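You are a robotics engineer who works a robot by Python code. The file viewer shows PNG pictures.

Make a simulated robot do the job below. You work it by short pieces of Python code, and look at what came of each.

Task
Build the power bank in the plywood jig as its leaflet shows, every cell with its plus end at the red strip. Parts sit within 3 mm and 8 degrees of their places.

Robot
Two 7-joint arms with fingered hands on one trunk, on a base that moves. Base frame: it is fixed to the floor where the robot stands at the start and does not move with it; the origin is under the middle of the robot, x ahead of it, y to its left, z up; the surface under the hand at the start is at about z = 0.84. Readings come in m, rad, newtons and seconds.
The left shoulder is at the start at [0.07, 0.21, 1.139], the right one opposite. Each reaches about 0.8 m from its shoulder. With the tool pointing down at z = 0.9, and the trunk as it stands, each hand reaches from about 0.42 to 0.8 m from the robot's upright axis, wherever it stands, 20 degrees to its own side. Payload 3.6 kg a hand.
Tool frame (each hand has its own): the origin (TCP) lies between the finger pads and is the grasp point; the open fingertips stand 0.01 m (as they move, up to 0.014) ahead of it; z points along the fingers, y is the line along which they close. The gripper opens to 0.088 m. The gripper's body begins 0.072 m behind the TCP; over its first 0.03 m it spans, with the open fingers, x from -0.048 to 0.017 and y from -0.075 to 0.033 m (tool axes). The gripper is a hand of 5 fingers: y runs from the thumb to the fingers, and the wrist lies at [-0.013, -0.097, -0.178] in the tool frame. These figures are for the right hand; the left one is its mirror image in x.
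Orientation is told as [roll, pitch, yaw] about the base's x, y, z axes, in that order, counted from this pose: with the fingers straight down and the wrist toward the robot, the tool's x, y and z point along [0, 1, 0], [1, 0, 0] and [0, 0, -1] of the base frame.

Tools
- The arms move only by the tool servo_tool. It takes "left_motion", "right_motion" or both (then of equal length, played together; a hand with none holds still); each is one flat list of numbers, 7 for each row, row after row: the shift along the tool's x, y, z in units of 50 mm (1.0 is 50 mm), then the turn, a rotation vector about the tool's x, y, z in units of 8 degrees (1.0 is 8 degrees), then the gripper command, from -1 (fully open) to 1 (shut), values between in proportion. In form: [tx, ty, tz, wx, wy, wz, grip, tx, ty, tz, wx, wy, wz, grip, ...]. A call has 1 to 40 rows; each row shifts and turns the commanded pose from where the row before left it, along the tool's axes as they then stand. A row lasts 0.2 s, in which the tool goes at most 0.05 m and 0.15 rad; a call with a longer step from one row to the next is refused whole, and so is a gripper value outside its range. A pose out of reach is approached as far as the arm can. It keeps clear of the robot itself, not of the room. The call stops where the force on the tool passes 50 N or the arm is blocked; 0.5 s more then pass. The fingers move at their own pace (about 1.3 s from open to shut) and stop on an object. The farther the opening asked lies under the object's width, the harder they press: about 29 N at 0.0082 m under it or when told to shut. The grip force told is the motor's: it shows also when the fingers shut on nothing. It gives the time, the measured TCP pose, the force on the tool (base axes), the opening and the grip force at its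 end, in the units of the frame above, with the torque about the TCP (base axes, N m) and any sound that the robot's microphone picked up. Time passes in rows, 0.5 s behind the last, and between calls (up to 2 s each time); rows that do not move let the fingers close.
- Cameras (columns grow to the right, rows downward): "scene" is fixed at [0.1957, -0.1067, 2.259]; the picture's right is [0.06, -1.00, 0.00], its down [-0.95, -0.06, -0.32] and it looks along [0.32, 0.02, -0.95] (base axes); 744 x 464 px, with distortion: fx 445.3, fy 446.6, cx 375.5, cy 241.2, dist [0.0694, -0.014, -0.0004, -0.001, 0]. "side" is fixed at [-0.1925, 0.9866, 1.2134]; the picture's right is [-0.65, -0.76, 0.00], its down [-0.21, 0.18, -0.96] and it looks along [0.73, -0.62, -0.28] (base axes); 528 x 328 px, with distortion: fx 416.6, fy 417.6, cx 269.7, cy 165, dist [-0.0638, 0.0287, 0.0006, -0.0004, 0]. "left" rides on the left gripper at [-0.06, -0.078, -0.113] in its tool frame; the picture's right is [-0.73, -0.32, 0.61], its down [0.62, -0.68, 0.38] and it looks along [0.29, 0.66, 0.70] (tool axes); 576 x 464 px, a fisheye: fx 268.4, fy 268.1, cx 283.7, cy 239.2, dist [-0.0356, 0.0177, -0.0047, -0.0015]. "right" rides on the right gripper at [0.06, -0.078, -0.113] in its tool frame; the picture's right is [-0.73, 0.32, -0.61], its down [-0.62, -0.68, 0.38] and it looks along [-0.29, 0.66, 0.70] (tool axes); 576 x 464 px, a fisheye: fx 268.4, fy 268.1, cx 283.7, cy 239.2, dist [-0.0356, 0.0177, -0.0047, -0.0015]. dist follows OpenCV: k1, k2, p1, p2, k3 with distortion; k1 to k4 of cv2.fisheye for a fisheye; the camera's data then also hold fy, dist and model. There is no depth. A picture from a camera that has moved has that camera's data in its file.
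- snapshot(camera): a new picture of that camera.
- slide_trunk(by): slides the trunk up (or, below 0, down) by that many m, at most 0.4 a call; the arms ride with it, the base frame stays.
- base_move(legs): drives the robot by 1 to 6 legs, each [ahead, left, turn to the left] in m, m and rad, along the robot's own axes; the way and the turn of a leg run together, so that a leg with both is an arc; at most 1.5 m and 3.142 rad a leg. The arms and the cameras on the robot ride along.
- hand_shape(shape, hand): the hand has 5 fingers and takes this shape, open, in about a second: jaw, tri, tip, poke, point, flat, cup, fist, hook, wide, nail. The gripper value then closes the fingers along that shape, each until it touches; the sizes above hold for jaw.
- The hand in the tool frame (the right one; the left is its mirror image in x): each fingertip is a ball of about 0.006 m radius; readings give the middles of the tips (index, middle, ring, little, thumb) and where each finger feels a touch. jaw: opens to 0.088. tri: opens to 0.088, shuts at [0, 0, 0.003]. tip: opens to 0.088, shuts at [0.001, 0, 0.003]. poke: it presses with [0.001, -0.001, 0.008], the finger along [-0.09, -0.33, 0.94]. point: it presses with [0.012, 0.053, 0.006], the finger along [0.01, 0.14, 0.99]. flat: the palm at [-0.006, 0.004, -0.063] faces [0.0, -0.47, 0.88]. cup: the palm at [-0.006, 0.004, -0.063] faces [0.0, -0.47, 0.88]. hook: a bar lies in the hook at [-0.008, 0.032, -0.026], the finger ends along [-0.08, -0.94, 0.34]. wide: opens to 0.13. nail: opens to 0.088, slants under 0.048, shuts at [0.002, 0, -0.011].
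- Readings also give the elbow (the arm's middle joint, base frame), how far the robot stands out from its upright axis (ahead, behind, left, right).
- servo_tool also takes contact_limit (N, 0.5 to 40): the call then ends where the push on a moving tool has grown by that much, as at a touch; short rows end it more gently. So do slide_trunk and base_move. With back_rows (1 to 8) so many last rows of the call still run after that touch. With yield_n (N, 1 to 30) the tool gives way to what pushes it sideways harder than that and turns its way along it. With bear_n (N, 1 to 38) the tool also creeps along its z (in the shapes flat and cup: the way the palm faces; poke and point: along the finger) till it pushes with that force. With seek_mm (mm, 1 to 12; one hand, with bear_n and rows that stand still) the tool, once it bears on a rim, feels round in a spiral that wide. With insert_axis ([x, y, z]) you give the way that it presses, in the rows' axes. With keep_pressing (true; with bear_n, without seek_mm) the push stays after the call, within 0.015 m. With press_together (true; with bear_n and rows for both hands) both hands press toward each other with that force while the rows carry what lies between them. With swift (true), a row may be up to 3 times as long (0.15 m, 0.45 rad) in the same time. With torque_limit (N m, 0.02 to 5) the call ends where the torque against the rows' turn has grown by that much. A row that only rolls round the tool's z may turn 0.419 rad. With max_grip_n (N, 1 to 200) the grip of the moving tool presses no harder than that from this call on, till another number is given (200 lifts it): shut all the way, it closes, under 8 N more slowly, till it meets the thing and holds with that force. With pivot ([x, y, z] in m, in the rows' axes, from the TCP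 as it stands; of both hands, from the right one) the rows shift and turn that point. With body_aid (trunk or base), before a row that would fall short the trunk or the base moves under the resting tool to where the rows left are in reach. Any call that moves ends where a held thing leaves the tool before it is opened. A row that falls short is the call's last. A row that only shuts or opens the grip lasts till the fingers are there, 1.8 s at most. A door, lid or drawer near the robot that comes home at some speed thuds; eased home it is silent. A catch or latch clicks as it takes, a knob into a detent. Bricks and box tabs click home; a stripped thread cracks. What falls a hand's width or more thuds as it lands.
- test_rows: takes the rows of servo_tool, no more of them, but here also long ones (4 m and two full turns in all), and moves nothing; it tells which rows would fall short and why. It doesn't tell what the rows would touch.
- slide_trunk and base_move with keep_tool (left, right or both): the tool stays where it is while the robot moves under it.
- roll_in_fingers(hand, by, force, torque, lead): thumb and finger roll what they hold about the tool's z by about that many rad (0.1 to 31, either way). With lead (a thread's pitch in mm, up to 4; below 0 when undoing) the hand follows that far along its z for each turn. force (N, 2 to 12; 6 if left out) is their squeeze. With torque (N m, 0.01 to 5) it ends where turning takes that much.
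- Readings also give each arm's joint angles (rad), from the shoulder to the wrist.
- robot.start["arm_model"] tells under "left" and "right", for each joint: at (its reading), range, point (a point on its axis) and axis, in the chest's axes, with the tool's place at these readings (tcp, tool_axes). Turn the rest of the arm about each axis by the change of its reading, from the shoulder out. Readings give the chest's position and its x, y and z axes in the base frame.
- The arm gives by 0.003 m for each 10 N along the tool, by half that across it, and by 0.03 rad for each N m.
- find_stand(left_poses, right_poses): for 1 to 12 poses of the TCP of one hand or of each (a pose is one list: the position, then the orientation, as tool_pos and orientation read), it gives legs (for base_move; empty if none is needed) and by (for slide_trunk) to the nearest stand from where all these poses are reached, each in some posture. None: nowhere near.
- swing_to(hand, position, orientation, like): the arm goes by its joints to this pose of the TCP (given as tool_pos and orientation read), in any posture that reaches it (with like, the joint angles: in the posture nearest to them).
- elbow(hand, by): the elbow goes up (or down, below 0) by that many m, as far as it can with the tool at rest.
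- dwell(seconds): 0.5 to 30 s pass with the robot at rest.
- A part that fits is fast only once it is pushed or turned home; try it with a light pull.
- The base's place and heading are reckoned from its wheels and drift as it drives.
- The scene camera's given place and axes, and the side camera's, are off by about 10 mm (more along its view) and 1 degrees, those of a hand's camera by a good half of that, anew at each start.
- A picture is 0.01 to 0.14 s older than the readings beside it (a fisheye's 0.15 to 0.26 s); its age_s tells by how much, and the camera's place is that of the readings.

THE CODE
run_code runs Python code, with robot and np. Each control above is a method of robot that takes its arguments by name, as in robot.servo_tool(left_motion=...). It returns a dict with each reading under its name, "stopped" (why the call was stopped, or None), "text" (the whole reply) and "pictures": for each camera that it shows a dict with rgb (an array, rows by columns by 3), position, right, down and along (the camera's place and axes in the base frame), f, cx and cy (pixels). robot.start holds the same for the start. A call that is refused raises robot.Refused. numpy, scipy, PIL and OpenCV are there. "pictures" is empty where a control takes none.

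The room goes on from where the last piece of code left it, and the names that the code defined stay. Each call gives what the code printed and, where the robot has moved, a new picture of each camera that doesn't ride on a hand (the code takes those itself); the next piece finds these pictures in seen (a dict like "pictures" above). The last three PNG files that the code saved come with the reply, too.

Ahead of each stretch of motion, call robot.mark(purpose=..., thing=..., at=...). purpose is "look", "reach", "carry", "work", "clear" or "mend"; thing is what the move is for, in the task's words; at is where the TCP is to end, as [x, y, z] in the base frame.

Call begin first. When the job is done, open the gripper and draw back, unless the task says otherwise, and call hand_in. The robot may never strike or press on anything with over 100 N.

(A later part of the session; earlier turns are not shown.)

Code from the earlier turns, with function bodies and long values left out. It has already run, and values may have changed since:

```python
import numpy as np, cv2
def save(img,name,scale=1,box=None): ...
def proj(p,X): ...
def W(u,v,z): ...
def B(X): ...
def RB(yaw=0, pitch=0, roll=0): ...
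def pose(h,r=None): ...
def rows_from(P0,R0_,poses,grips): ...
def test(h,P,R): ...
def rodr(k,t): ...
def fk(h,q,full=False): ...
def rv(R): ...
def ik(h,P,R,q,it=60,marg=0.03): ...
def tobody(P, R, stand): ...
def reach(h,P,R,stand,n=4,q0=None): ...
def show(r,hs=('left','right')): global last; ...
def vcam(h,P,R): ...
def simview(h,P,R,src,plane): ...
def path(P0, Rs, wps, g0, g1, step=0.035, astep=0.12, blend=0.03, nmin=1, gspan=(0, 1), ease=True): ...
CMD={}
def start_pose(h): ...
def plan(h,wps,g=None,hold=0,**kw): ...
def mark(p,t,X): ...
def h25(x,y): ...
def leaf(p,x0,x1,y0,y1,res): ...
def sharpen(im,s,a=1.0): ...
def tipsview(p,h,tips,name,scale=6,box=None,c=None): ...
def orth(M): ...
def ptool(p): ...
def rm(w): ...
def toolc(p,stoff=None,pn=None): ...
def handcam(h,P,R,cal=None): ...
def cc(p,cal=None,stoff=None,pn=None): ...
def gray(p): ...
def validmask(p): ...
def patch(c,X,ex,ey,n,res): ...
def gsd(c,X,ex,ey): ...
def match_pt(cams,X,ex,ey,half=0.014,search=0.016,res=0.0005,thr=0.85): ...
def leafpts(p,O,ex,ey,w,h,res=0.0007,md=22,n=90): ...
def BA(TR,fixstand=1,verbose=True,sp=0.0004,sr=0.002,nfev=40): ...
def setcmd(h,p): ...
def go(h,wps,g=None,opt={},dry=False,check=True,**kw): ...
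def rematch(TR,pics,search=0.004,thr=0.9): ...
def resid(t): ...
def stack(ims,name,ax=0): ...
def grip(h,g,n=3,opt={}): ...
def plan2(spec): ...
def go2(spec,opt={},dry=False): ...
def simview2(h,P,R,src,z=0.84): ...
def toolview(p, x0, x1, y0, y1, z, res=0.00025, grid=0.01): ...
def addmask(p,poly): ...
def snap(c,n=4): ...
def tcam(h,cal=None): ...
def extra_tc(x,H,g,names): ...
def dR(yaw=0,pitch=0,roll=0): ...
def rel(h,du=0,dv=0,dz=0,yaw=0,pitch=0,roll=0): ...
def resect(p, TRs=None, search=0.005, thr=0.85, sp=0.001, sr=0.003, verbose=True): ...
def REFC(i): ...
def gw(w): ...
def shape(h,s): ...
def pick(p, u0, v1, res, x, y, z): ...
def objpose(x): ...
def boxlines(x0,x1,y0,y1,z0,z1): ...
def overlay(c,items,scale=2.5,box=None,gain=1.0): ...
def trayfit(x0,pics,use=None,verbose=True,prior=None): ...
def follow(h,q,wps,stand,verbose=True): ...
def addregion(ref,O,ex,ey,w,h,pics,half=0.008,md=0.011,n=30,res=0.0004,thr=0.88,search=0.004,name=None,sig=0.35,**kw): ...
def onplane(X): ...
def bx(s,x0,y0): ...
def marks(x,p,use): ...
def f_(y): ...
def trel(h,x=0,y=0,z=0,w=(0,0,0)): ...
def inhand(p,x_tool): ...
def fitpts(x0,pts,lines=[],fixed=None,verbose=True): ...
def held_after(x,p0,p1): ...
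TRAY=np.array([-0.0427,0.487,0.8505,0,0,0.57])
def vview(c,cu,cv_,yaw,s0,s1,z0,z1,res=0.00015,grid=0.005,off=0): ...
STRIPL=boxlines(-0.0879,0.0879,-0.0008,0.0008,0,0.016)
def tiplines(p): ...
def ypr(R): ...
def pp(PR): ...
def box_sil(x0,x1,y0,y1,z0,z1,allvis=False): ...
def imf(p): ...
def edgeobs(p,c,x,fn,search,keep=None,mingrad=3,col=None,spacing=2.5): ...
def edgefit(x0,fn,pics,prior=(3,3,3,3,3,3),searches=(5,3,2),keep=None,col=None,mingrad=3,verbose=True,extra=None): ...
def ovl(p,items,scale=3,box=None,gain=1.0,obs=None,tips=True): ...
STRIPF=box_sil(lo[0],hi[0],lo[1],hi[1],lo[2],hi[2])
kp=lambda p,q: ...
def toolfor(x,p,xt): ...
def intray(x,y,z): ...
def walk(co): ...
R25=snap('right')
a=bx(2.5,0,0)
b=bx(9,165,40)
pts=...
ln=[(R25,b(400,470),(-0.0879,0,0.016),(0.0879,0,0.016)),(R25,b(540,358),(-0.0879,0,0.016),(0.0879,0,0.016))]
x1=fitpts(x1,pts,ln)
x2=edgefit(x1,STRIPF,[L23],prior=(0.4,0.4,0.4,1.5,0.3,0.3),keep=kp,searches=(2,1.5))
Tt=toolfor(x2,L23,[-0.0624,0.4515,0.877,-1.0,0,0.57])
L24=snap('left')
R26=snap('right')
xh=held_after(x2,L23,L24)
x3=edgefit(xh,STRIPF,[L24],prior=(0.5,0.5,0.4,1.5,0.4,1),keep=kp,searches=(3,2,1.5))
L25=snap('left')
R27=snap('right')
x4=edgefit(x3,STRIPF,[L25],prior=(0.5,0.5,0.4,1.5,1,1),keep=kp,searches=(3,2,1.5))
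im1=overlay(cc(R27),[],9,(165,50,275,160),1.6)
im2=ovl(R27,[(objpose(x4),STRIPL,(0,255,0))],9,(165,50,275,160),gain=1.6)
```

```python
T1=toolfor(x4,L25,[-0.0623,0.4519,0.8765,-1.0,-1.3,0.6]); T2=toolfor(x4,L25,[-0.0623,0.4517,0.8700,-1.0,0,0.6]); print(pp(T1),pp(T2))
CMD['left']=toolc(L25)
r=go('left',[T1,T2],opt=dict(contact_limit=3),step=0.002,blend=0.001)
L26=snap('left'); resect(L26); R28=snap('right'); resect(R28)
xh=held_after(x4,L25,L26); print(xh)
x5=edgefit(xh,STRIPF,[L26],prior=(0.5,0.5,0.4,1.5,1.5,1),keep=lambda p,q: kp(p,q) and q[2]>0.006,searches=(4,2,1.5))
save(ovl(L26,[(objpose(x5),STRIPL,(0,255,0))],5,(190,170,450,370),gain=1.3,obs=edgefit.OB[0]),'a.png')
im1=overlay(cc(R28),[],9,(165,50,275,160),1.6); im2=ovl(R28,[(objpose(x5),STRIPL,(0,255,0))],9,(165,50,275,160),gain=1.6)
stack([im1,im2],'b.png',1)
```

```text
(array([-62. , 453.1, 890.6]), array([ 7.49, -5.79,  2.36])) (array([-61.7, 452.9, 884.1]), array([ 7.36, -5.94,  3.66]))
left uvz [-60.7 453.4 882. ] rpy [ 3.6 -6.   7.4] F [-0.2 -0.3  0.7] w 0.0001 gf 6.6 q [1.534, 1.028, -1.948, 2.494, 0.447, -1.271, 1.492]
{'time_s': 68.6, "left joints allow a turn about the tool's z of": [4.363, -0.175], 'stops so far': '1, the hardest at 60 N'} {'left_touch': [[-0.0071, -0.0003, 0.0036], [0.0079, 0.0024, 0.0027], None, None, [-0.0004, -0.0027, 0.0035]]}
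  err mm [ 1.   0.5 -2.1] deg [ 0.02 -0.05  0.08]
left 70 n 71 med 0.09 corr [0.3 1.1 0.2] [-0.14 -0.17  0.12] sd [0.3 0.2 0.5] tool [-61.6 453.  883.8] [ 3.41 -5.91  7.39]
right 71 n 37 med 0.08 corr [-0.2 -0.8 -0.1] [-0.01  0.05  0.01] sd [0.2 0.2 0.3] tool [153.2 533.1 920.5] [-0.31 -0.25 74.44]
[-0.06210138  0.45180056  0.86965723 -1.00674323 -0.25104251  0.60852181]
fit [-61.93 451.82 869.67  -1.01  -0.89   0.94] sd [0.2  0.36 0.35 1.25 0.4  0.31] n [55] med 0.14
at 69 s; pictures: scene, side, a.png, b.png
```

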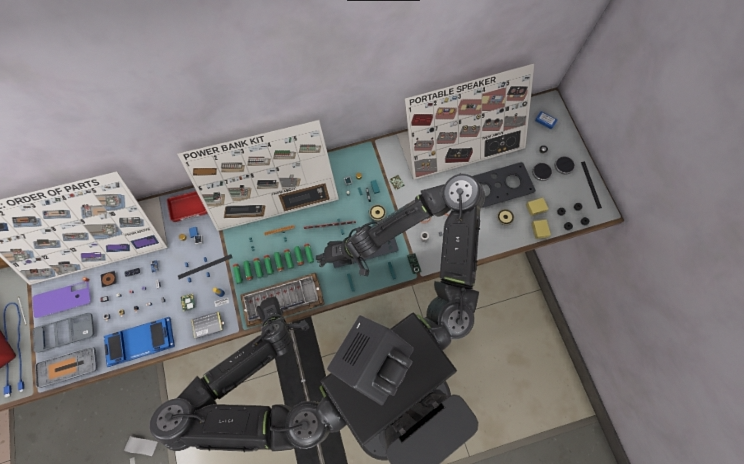

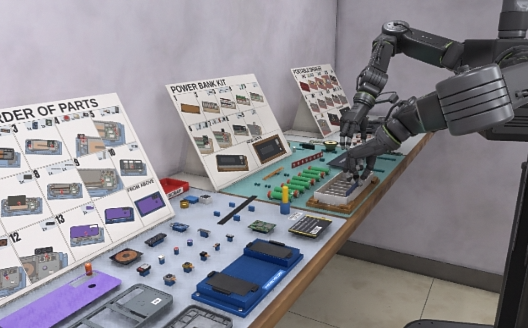

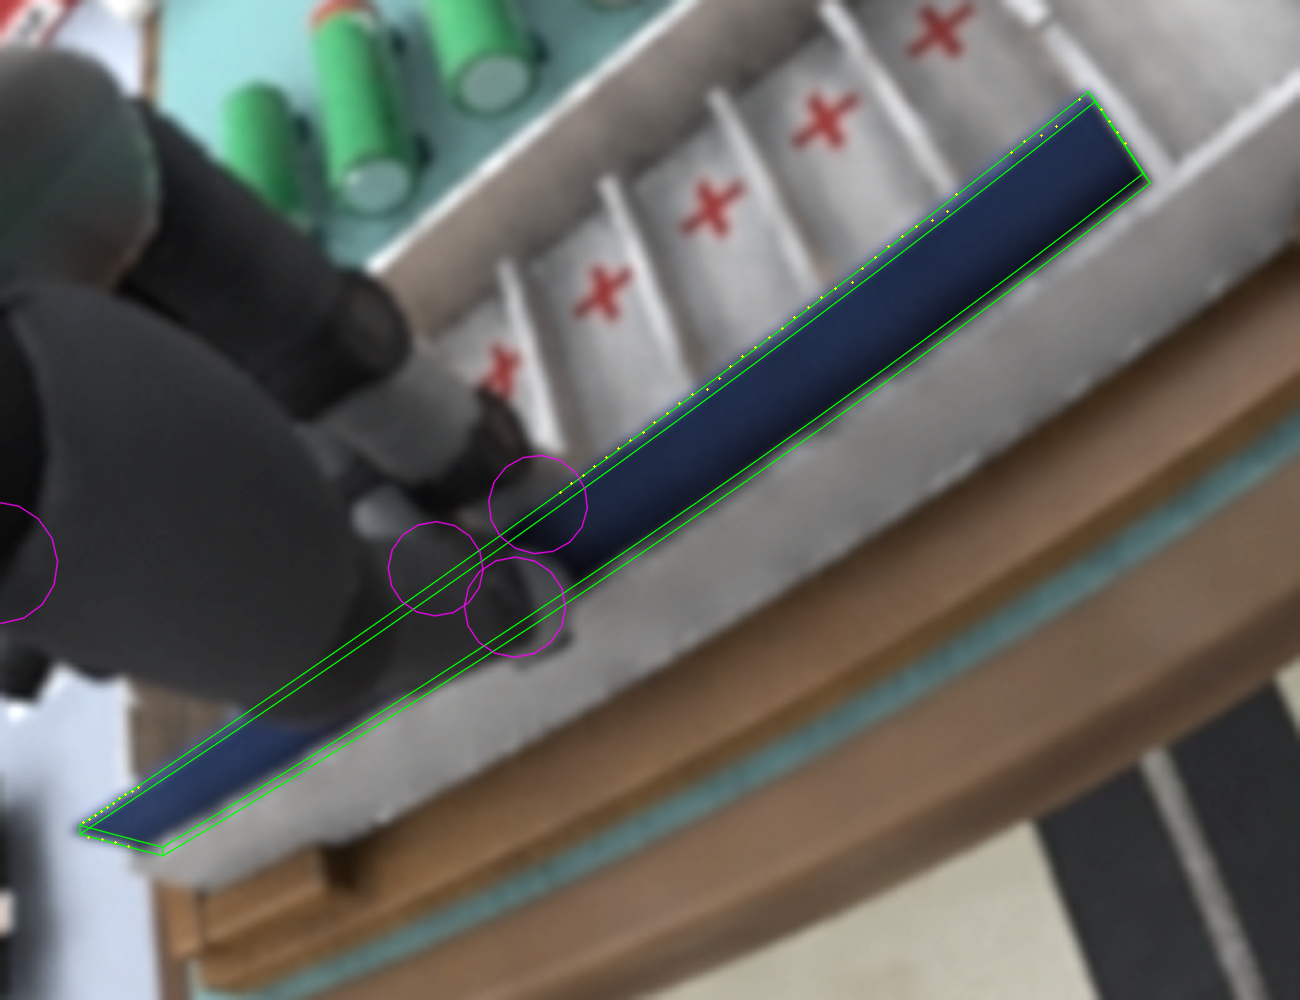

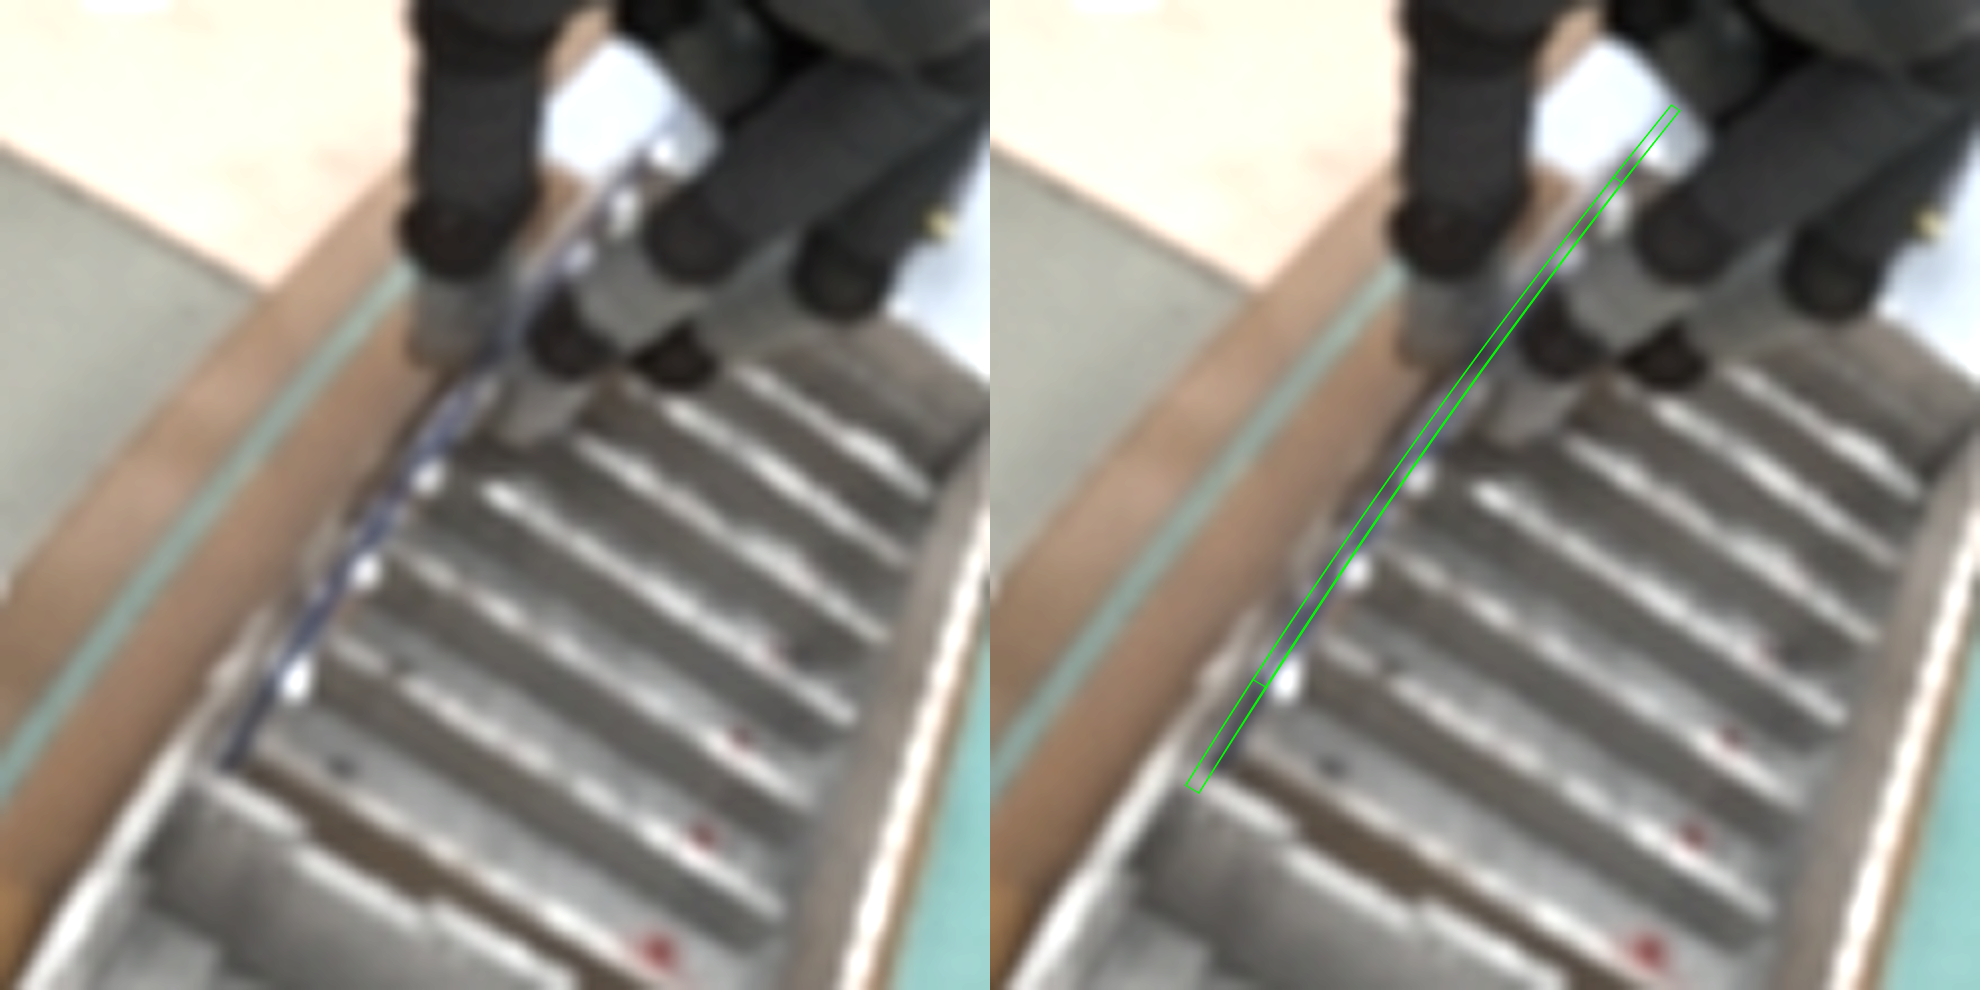

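```python
b=bx(9,165,50); a5=bx(5,190,170)
def exf(pts,ln):
    C={}
    def ex(x):
        O,R=objpose(x); e=[]
        for p,uv,q in pts:
            c=C.setdefault(p['id'],None) or cc(p); C[p['id']]=c
            e+=list((proj(c,O+R@np.array(q))-uv)/0.4)
        for p,uv,qa,qb in ln:
            c=C.setdefault(p['id'],None) or cc(p); C[p['id']]=c
            Q=proj(c,O+np.linspace(qa,qb,40)@R.T); k=min(np.argmin(np.linalg.norm(Q-uv,axis=1)),38); d=Q[k+1]-Q[k]; d/=np.linalg.norm(d)
            e.append((uv-Q[k])@np.array([-d[1],d[0]])/0.25)
        return e
    return ex
ln=[(R28,b(236,757),(0.0879,0,0),(0.0879,0,0.016)),(R28,b(262,710),(0.0879,0,0),(0.0879,0,0.016)),(R28,b(325,612),(-0.0879,0,0.016),(0.0879,0,0.016)),(R28,b(445,422),(-0.0879,0,0.016),(0.0879,0,0.016))]
x6=edgefit(x5,STRIPF,[L26],prior=(0.6,0.6,0.6,2.5,1.5,1),keep=lambda p,q: kp(p,q) and (q[2]>0.006 or q[0]>0.04),searches=(2,1.5),extra=exf([],ln))
O,R_=objpose(x6); print([np.round(B(O+R_@np.array(q))*1000,1) for q in [(-0.0879,0,0),(0.0879,0,0)]])
DIV=boxlines(0.0687,0.0717,-0.0375,0.0375,0.0025,0.0238)
im1=overlay(cc(R28),[],16,(175,105,225,155),1.6); im2=ovl(R28,[(objpose(x6),STRIPL,(0,255,0)),(objpose(TRAY),DIV,(255,255,0))],16,(175,105,225,155),gain=1.6)
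stack([im1,im2],'b.png',1)
im1=overlay(cc(L26),[],16,(390,175,440,225),1.3); im2=ovl(L26,[(objpose(x6),STRIPL,(0,255,0)),(objpose(TRAY),DIV,(255,255,0))],16,(390,175,440,225),gain=1.3)
stack([im1,im2],'a.png',1)
```

```text
fit [-61.86 452.23 869.62   0.24  -0.24   1.45] sd [0.18 0.23 0.26 0.58 0.22 0.15] n [83] med 0.19
[array([-149.7,  450. ,  869.3]), array([ 26. , 454.5, 870. ])]
at 69 s; pictures: b.png, a.png
```

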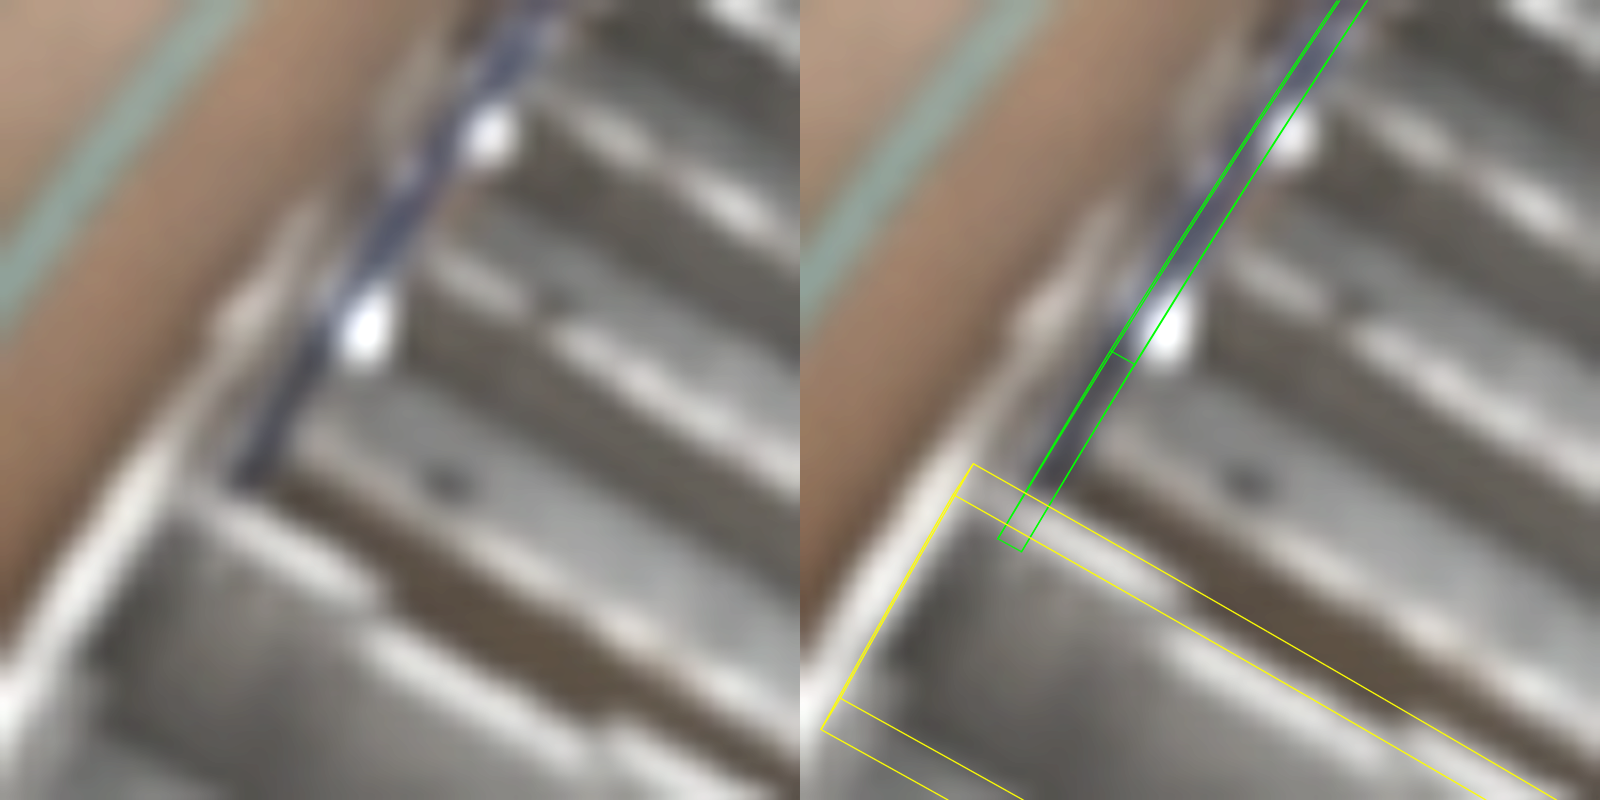

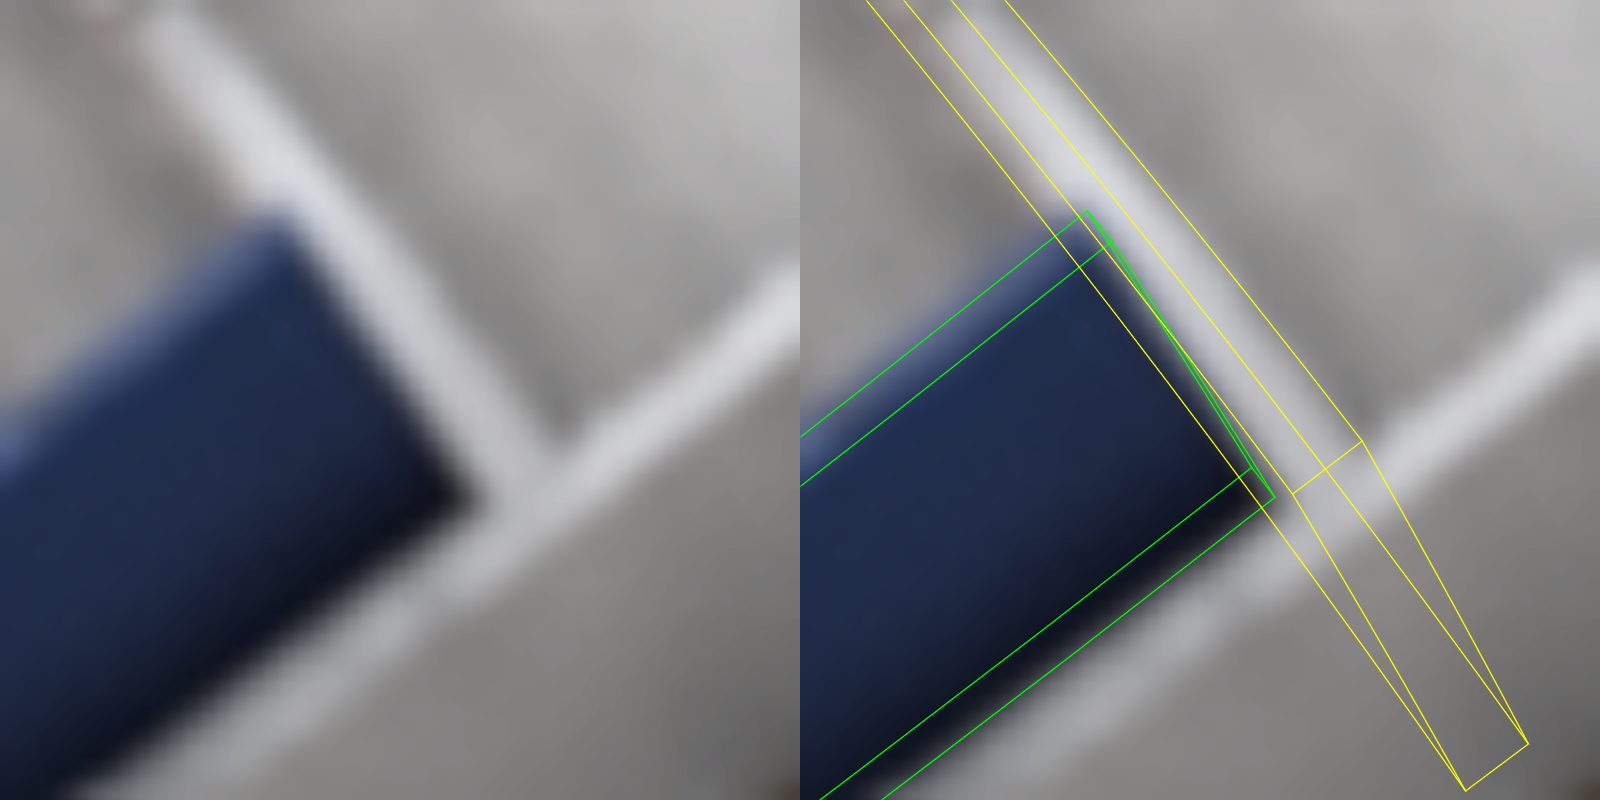

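```python
T1=toolfor(x6,L26,[-0.0621,0.4509,0.8690,0.2,-0.2,0.5]); print(pp(T1))
CMD['left']=toolc(L26)
r=go('left',[T1],opt=dict(contact_limit=3),nmin=2)
L27=snap('left'); resect(L27); R29=snap('right'); resect(R29)
xh=held_after(x6,L26,L27); print(xh)
im1=overlay(cc(R29),[],9,(165,50,275,160),1.6); im2=ovl(R29,[(objpose(xh),STRIPL,(0,255,0))],9,(165,50,275,160),gain=1.6)
stack([im1,im2],'b.png',1)
```

```text
(array([-61.8, 451.7, 883.2]), array([ 6.44, -5.87,  3.46]))
left uvz [-60.7 453.  883.3] rpy [ 3.6 -6.1  6.5] F [-0.   0.5  0.6] w 0.0001 gf 5.9 q [1.534, 1.04, -1.951, 2.498, 0.443, -1.253, 1.475]
{'time_s': 69.4, "left joints allow a turn about the tool's z of": [4.363, -0.175], 'stops so far': '1, the hardest at 60 N'} {'left_touch': [[-0.008, 0.0009, 0.0039], [0.0084, 0.0026, 0.0033], None, None, [-0.0008, -0.0027, 0.0027]]}
  err mm [1.1 1.3 0.1] deg [0.18 0.17 0.05]
left 72 n 71 med 0.08 corr [ 1.5 -0.3 -0.2] [-0.06 -0.05  0.48] sd [0.3 0.2 0.5] tool [-61.7 451.4 883. ] [ 3.61 -5.97  6.77]
right 73 n 37 med 0.07 corr [-0.1 -0.8 -0.1] [-0.02  0.05  0.01] sd [0.2 0.2 0.3] tool [153.3 533.1 920.5] [-0.3  -0.25 74.44]
[-0.06204197  0.45066702  0.86882396  0.28296769 -0.03916605  0.8446795 ]
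at 69 s; pictures: scene, side, b.png
```

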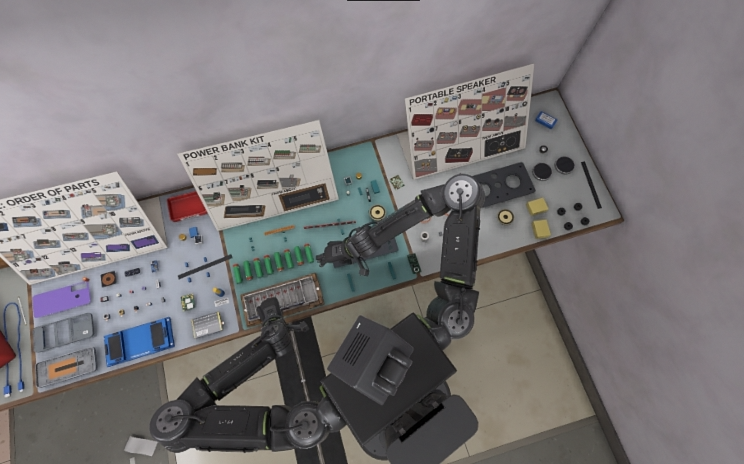

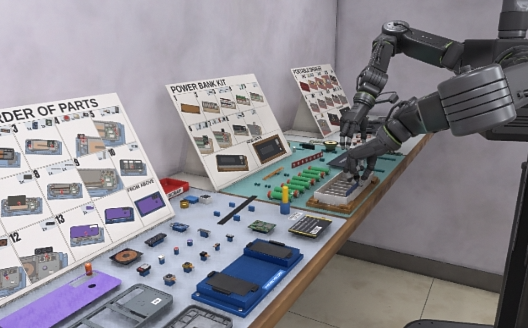

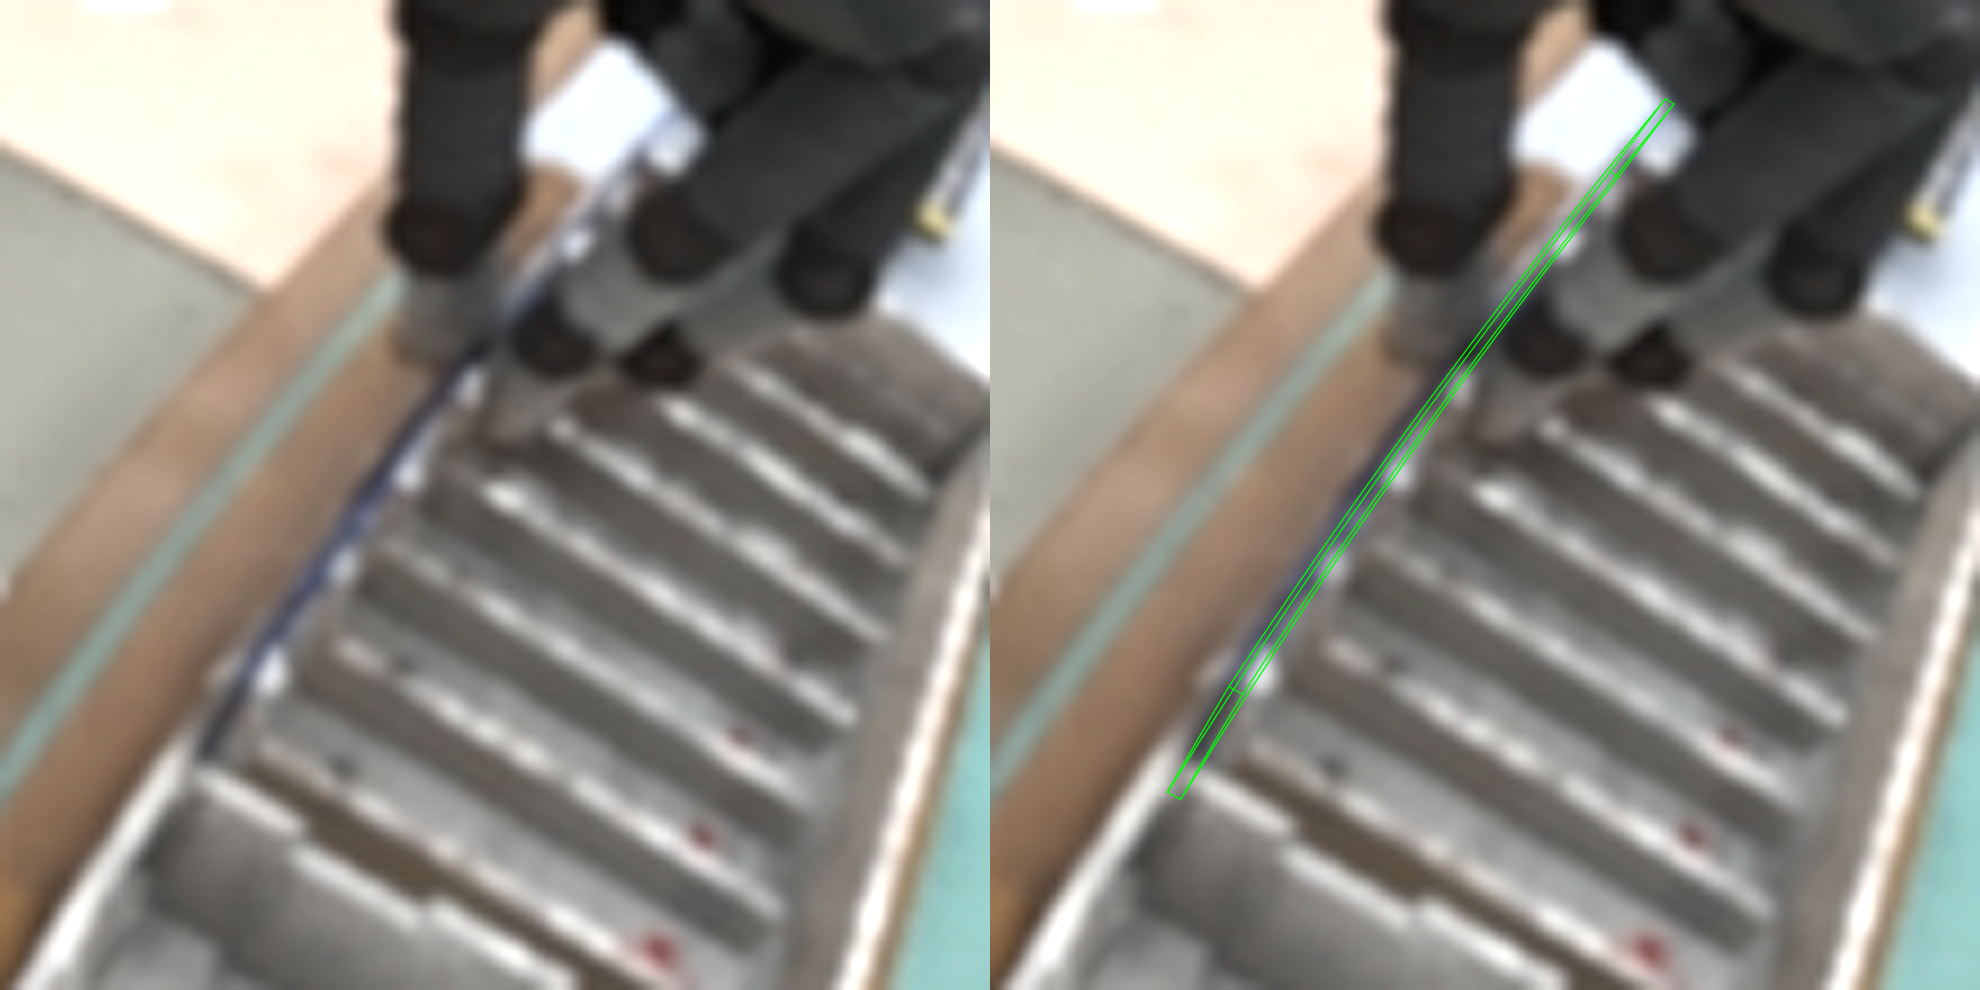

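```python
r=grip('left',gw(0.007),1)
L28=snap('left'); resect(L28); R30=snap('right'); resect(R30)
xs=np.array([-0.0623,0.4502,0.853,0,0,0.57])
im1=overlay(cc(R30),[],9,(165,50,275,160),1.6); im2=ovl(R30,[(objpose(xs),STRIPL,(0,255,0))],9,(165,50,275,160),gain=1.6)
stack([im1,im2],'b.png',1)
save(ovl(L28,[],5,(190,170,450,370),gain=1.3),'a.png')
```

```text
left uvz [-62.  451.8 881.7] rpy [ 3.6 -6.1  6.5] F [0.9 0.3 0.2] w 0.0072 gf 0.1 q [1.536, 1.044, -1.951, 2.498, 0.445, -1.25, 1.471]
{'time_s': 71.2, "left joints allow a turn about the tool's z of": [4.363, -0.175], 'stops so far': '1, the hardest at 60 N'} {'left_mean force': [0.13, 0.28, 0.09], 'right_mean force': [0.1, 0.04, -0.13]}
  tips [[-0.0077, 0.0085, 0.0034], [0.0077, 0.0091, 0.0042], [0.0212, -0.0055, -0.0466], [0.0301, -0.007, -0.0523], [0.0007, -0.0111, 0.0014]]
left 74 n 72 med 0.09 corr [1.3 0.4 0.9] [0.   0.   0.12] sd [0.3 0.2 0.5] tool [-62.5 451.2 882.6] [ 3.59 -5.94  6.31]
right 75 n 37 med 0.07 corr [-0.1 -0.8 -0.1] [-0.02  0.06  0.01] sd [0.2 0.2 0.3] tool [153.3 533.2 920.5] [-0.29 -0.26 74.44]
at 71 s; pictures: scene, side, b.png, a.png
```

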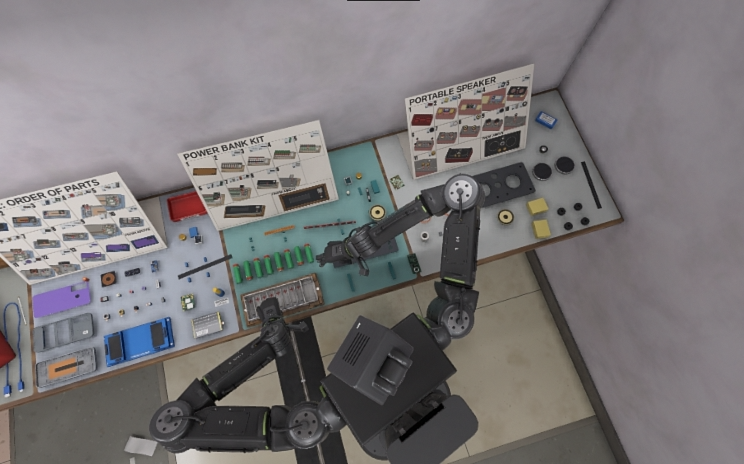

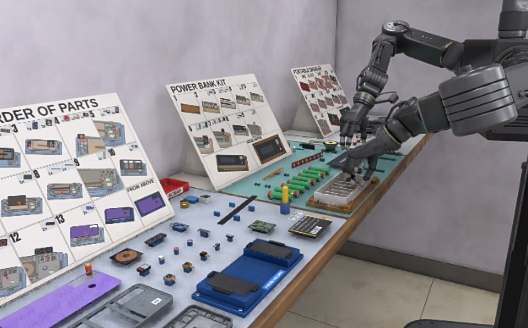

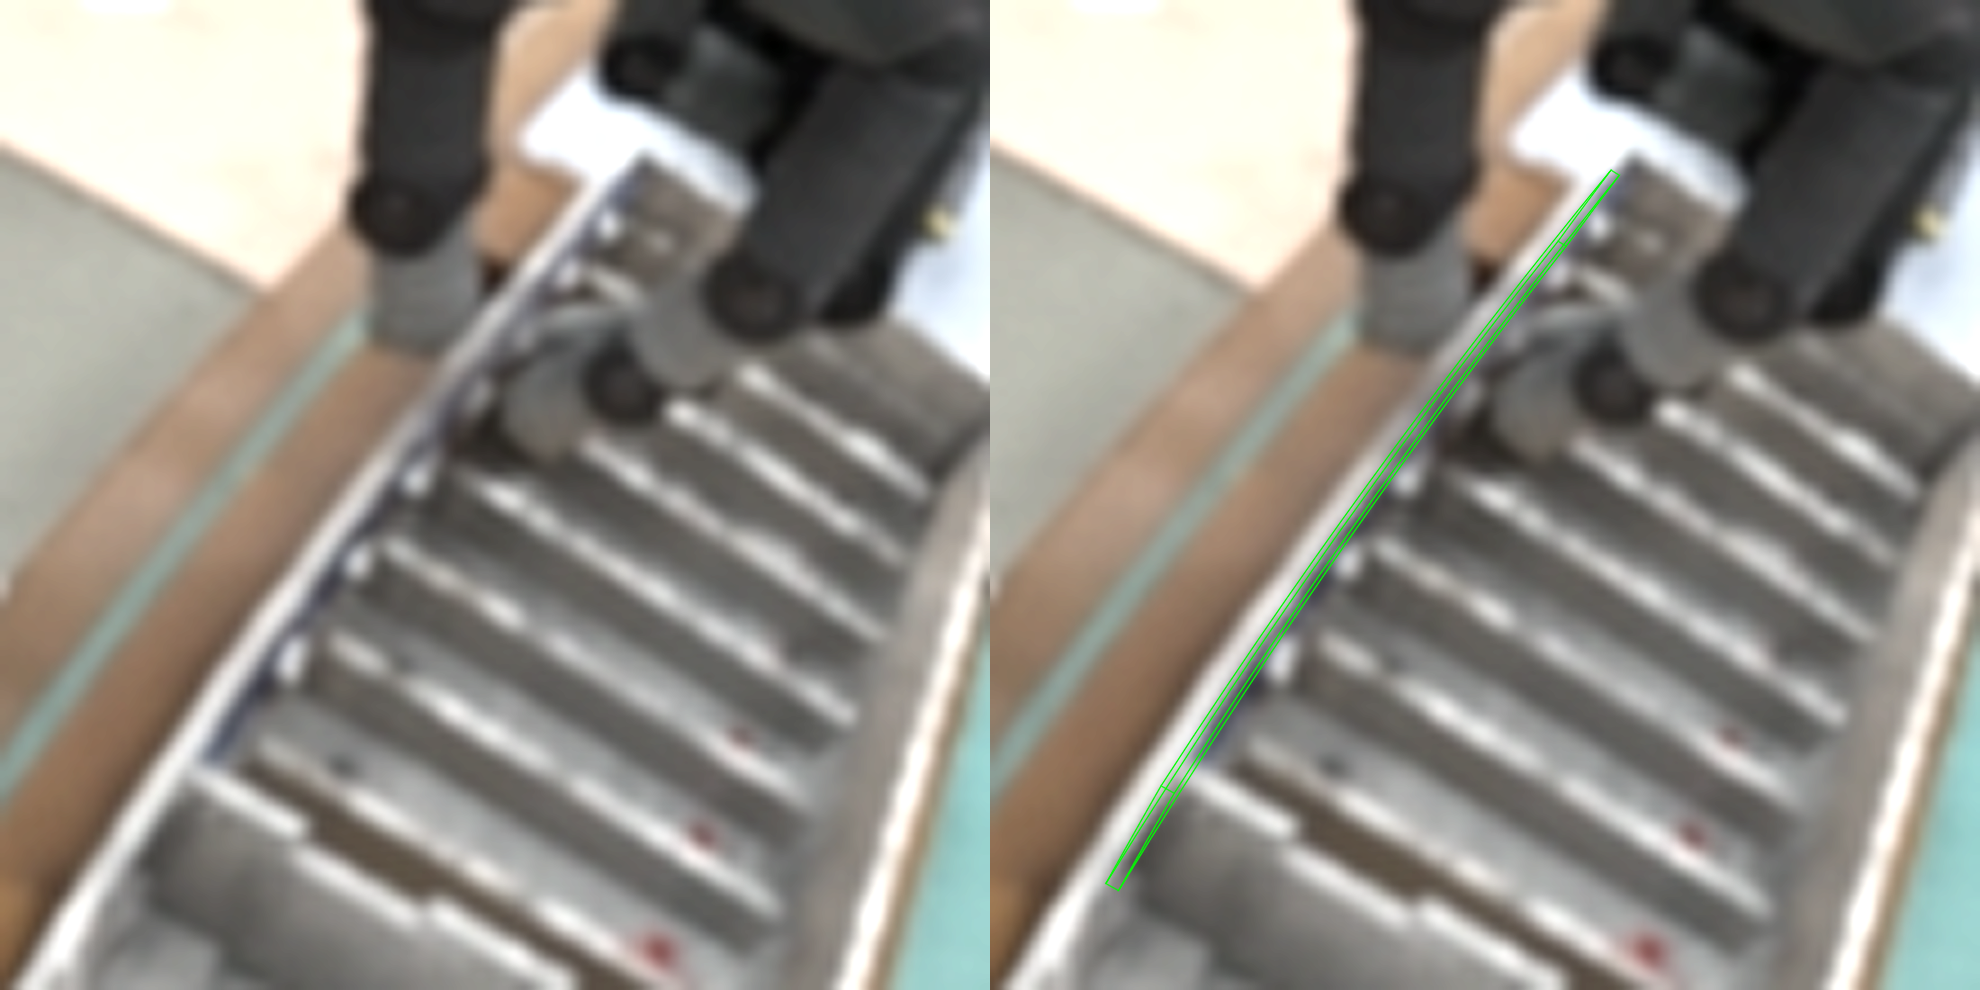

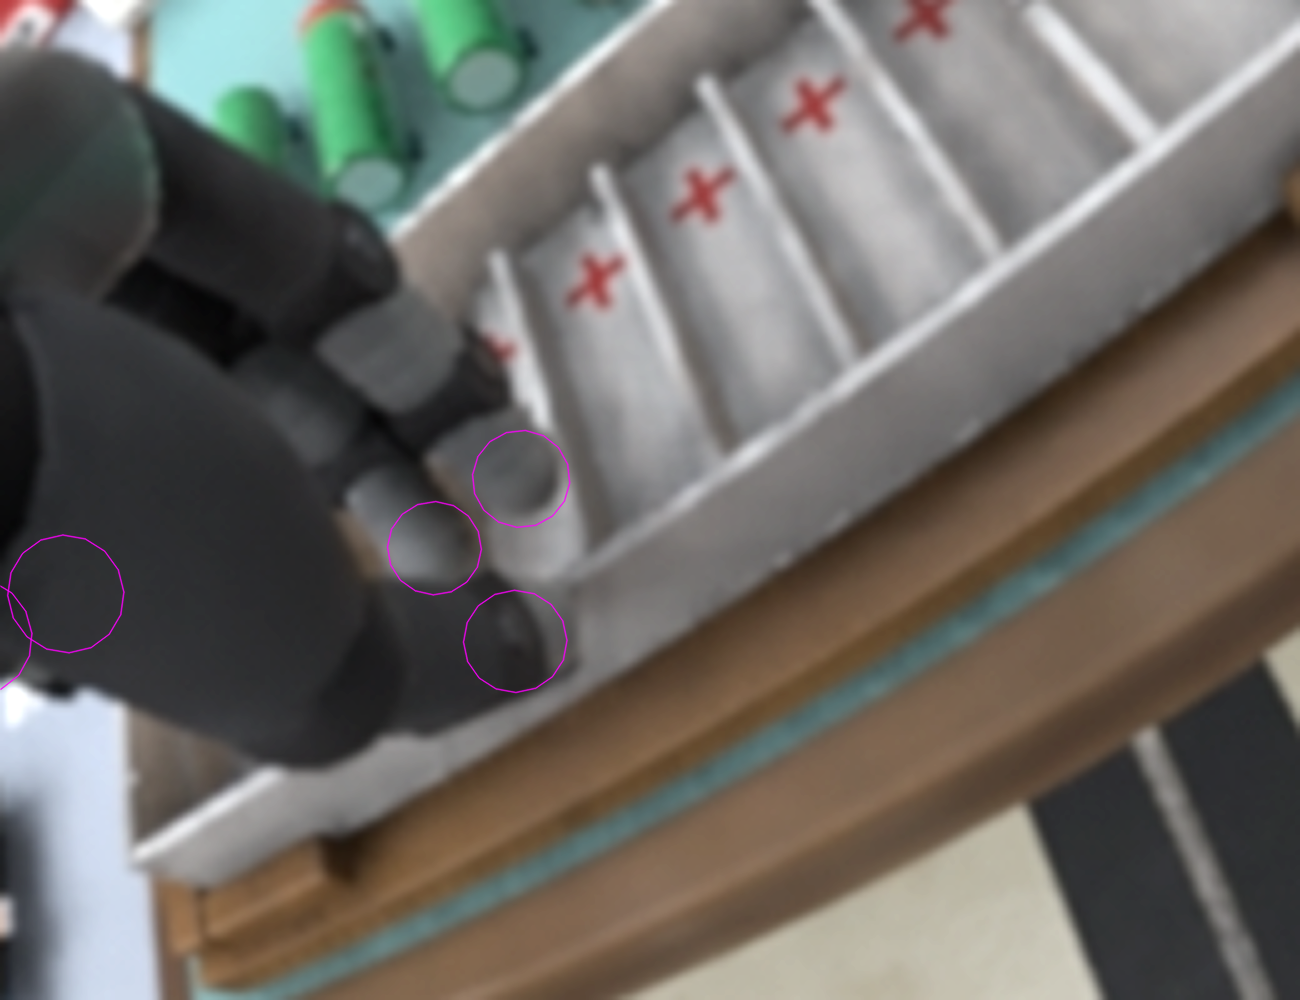

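```python
O,R_=objpose(xs)
bl=[(np.array([x,0.002,0.008]),np.array([x,0.0021,0.0125])) for x in (np.arange(8)-3.5)*0.02236]
im2=ovl(R30,[(objpose(xs),bl,(0,255,0))],12,(175,60,255,150),gain=1.3)
im1=ovl(R29,[(objpose(xh),bl,(0,255,0))],12,(175,60,255,150),gain=1.3)
stack([im1,im2],'b.png',1)
```

```text
at 71 s; pictures: b.png
```

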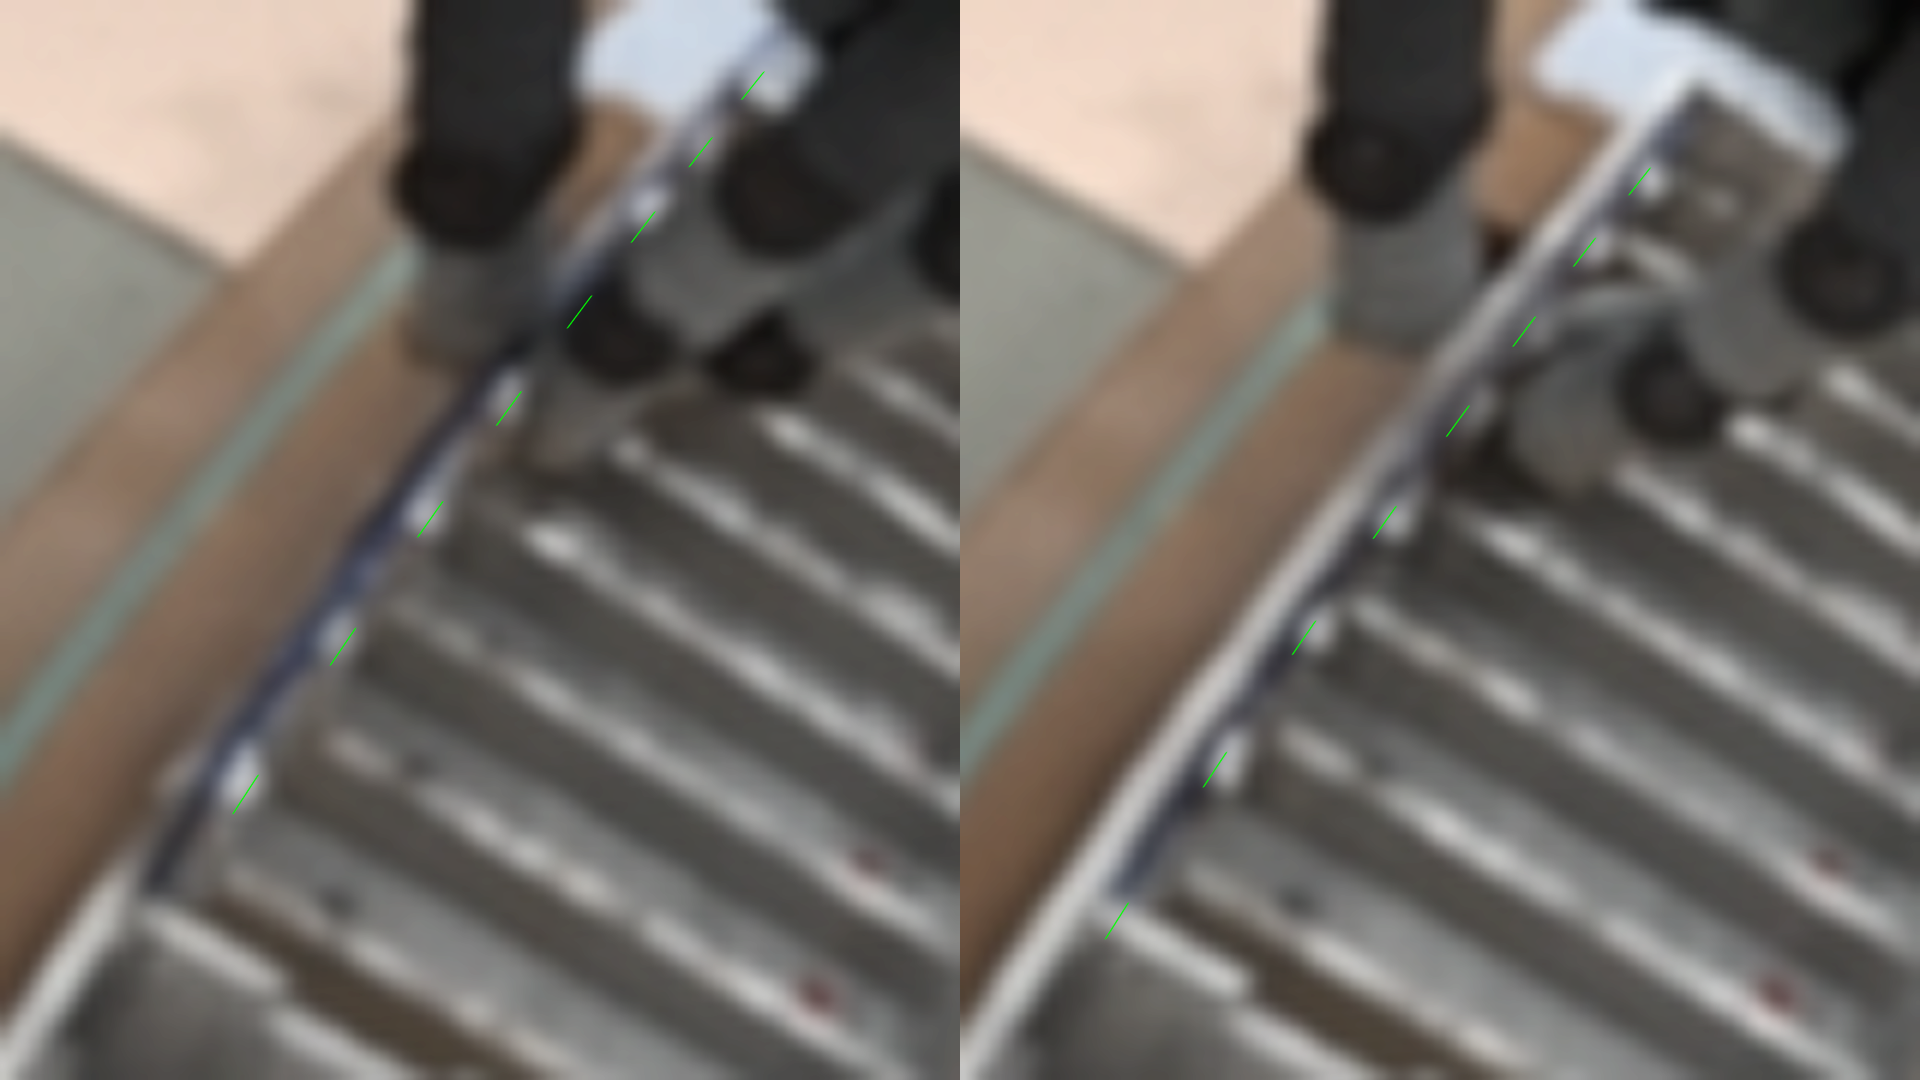

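```python
CMD['left']=toolc(L28)
mark('work','blue strip',W(-0.0625,0.4465,0.876))
r=go('left',[(W(-0.0625,0.4468,0.8835),RB(1.5,-1,0.5)),(W(-0.0625,0.4465,0.8735),RB(0.6,0,0))],opt=dict(contact_limit=7),step=0.002,blend=0.002)
print(r['text'][:900])
L29=snap('left'); resect(L29); R31=snap('right'); resect(R31)
im2=ovl(R31,[(objpose(xs),bl,(0,255,0))],12,(175,60,255,150),gain=1.3)
im1=ovl(R30,[(objpose(xs),bl,(0,255,0))],12,(175,60,255,150),gain=1.3)
stack([im1,im2],'b.png',1)
```

```text
STOPPED stopped in row 9 (left hand): the force on the tool changed by as much as was asked; the commanded pose now lies on the row's line, as far along as the tool got
left uvz [-61.  449.4 877.2] rpy [ 0.3 -0.4  1. ] F [-0.2  0.3  1.8] w 0.0083 gf 0.1 q [1.571, 1.091, -1.948, 2.443, 0.625, -1.08, 1.304]
{'time_s': 73.7, "left joints allow a turn about the tool's z of": [3.84, -1.745], 'heard': 'snap', 'stops so far': '1, the hardest at 60 N', 'stopped in row 9 (left hand)': "the force on the tool changed by as much as was asked; the commanded pose now lies on the row's line, as far along as the tool got"} {'left_touch': [[-0.0076, 0.0059, 0.0071], [0.0068, 0.0058, 0.0067], None, None, None]}
  err mm [1.5 2.9 3.7] deg [0.4  0.35 0.37]
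time_s: 73.7
left_tool_pos: [0.4014, 0.211, 0.8772]
left_orientation: [0.006, -0.007, 0.366]
left_ft_force: [0.2, 0.3, 1.8]
left_wrist_torque: [-0.02, -0.01, 0.02]
left_width: 0.0083
left_finger_force: 0.1
left_shape: tri
left_fingertips: [[-0.0073, 0.0103, 0.0028], [0.007, 0.0099, 0.0039], [0.0212, -0.0055, -0.0466], [0.0301, -0.007, -0.0523], [0.0007, -0.0111, 0.0014]]
left_touch: [[-0.0076, 0.0059, 0.0071], [0.0068, 0.0058, 0.0067], -, -, -]
left_joint angles: [1.571, 1.091, -1.948, 2.443, 0.625, -1.08, 1.304]
left_elbow: [0.0704, 0.3439, 1.1309]
right_tool_pos: [0.5555, 0.0388, 0.9207]
right_orientation: [-0.004, -0.005, 1.651]
right_ft_force: [0.2, -0.5, -0.4]
right_wrist_torque: [0.0, -0.04, -0.02]
right_width: 0.0812
right_finger_force: 0.2
right_shape: tri
right_fingertips: [[0.0066, 0.0476, 0.0027], [-0.0069, 0.0474, 0.0024], [-0.021, -0.0063, -0.0474], [-0.0295, -0.0064, -0.052
left 76 n 76 med 0.09 corr [ 0.6 -1.1  0.1] [-0.02  0.    0.12] sd [0.2 0.2 0.3] tool [-61.7 447.6 877.3] [ 0.36 -0.35  0.88]
right 77 n 37 med 0.09 corr [ 0.  -0.9 -0.2] [-0.02  0.07 -0.  ] sd [0.2 0.2 0.3] tool [153.4 533.1 920.4] [-0.29 -0.25 74.43]
at 74 s; pictures: scene, side, b.png
```

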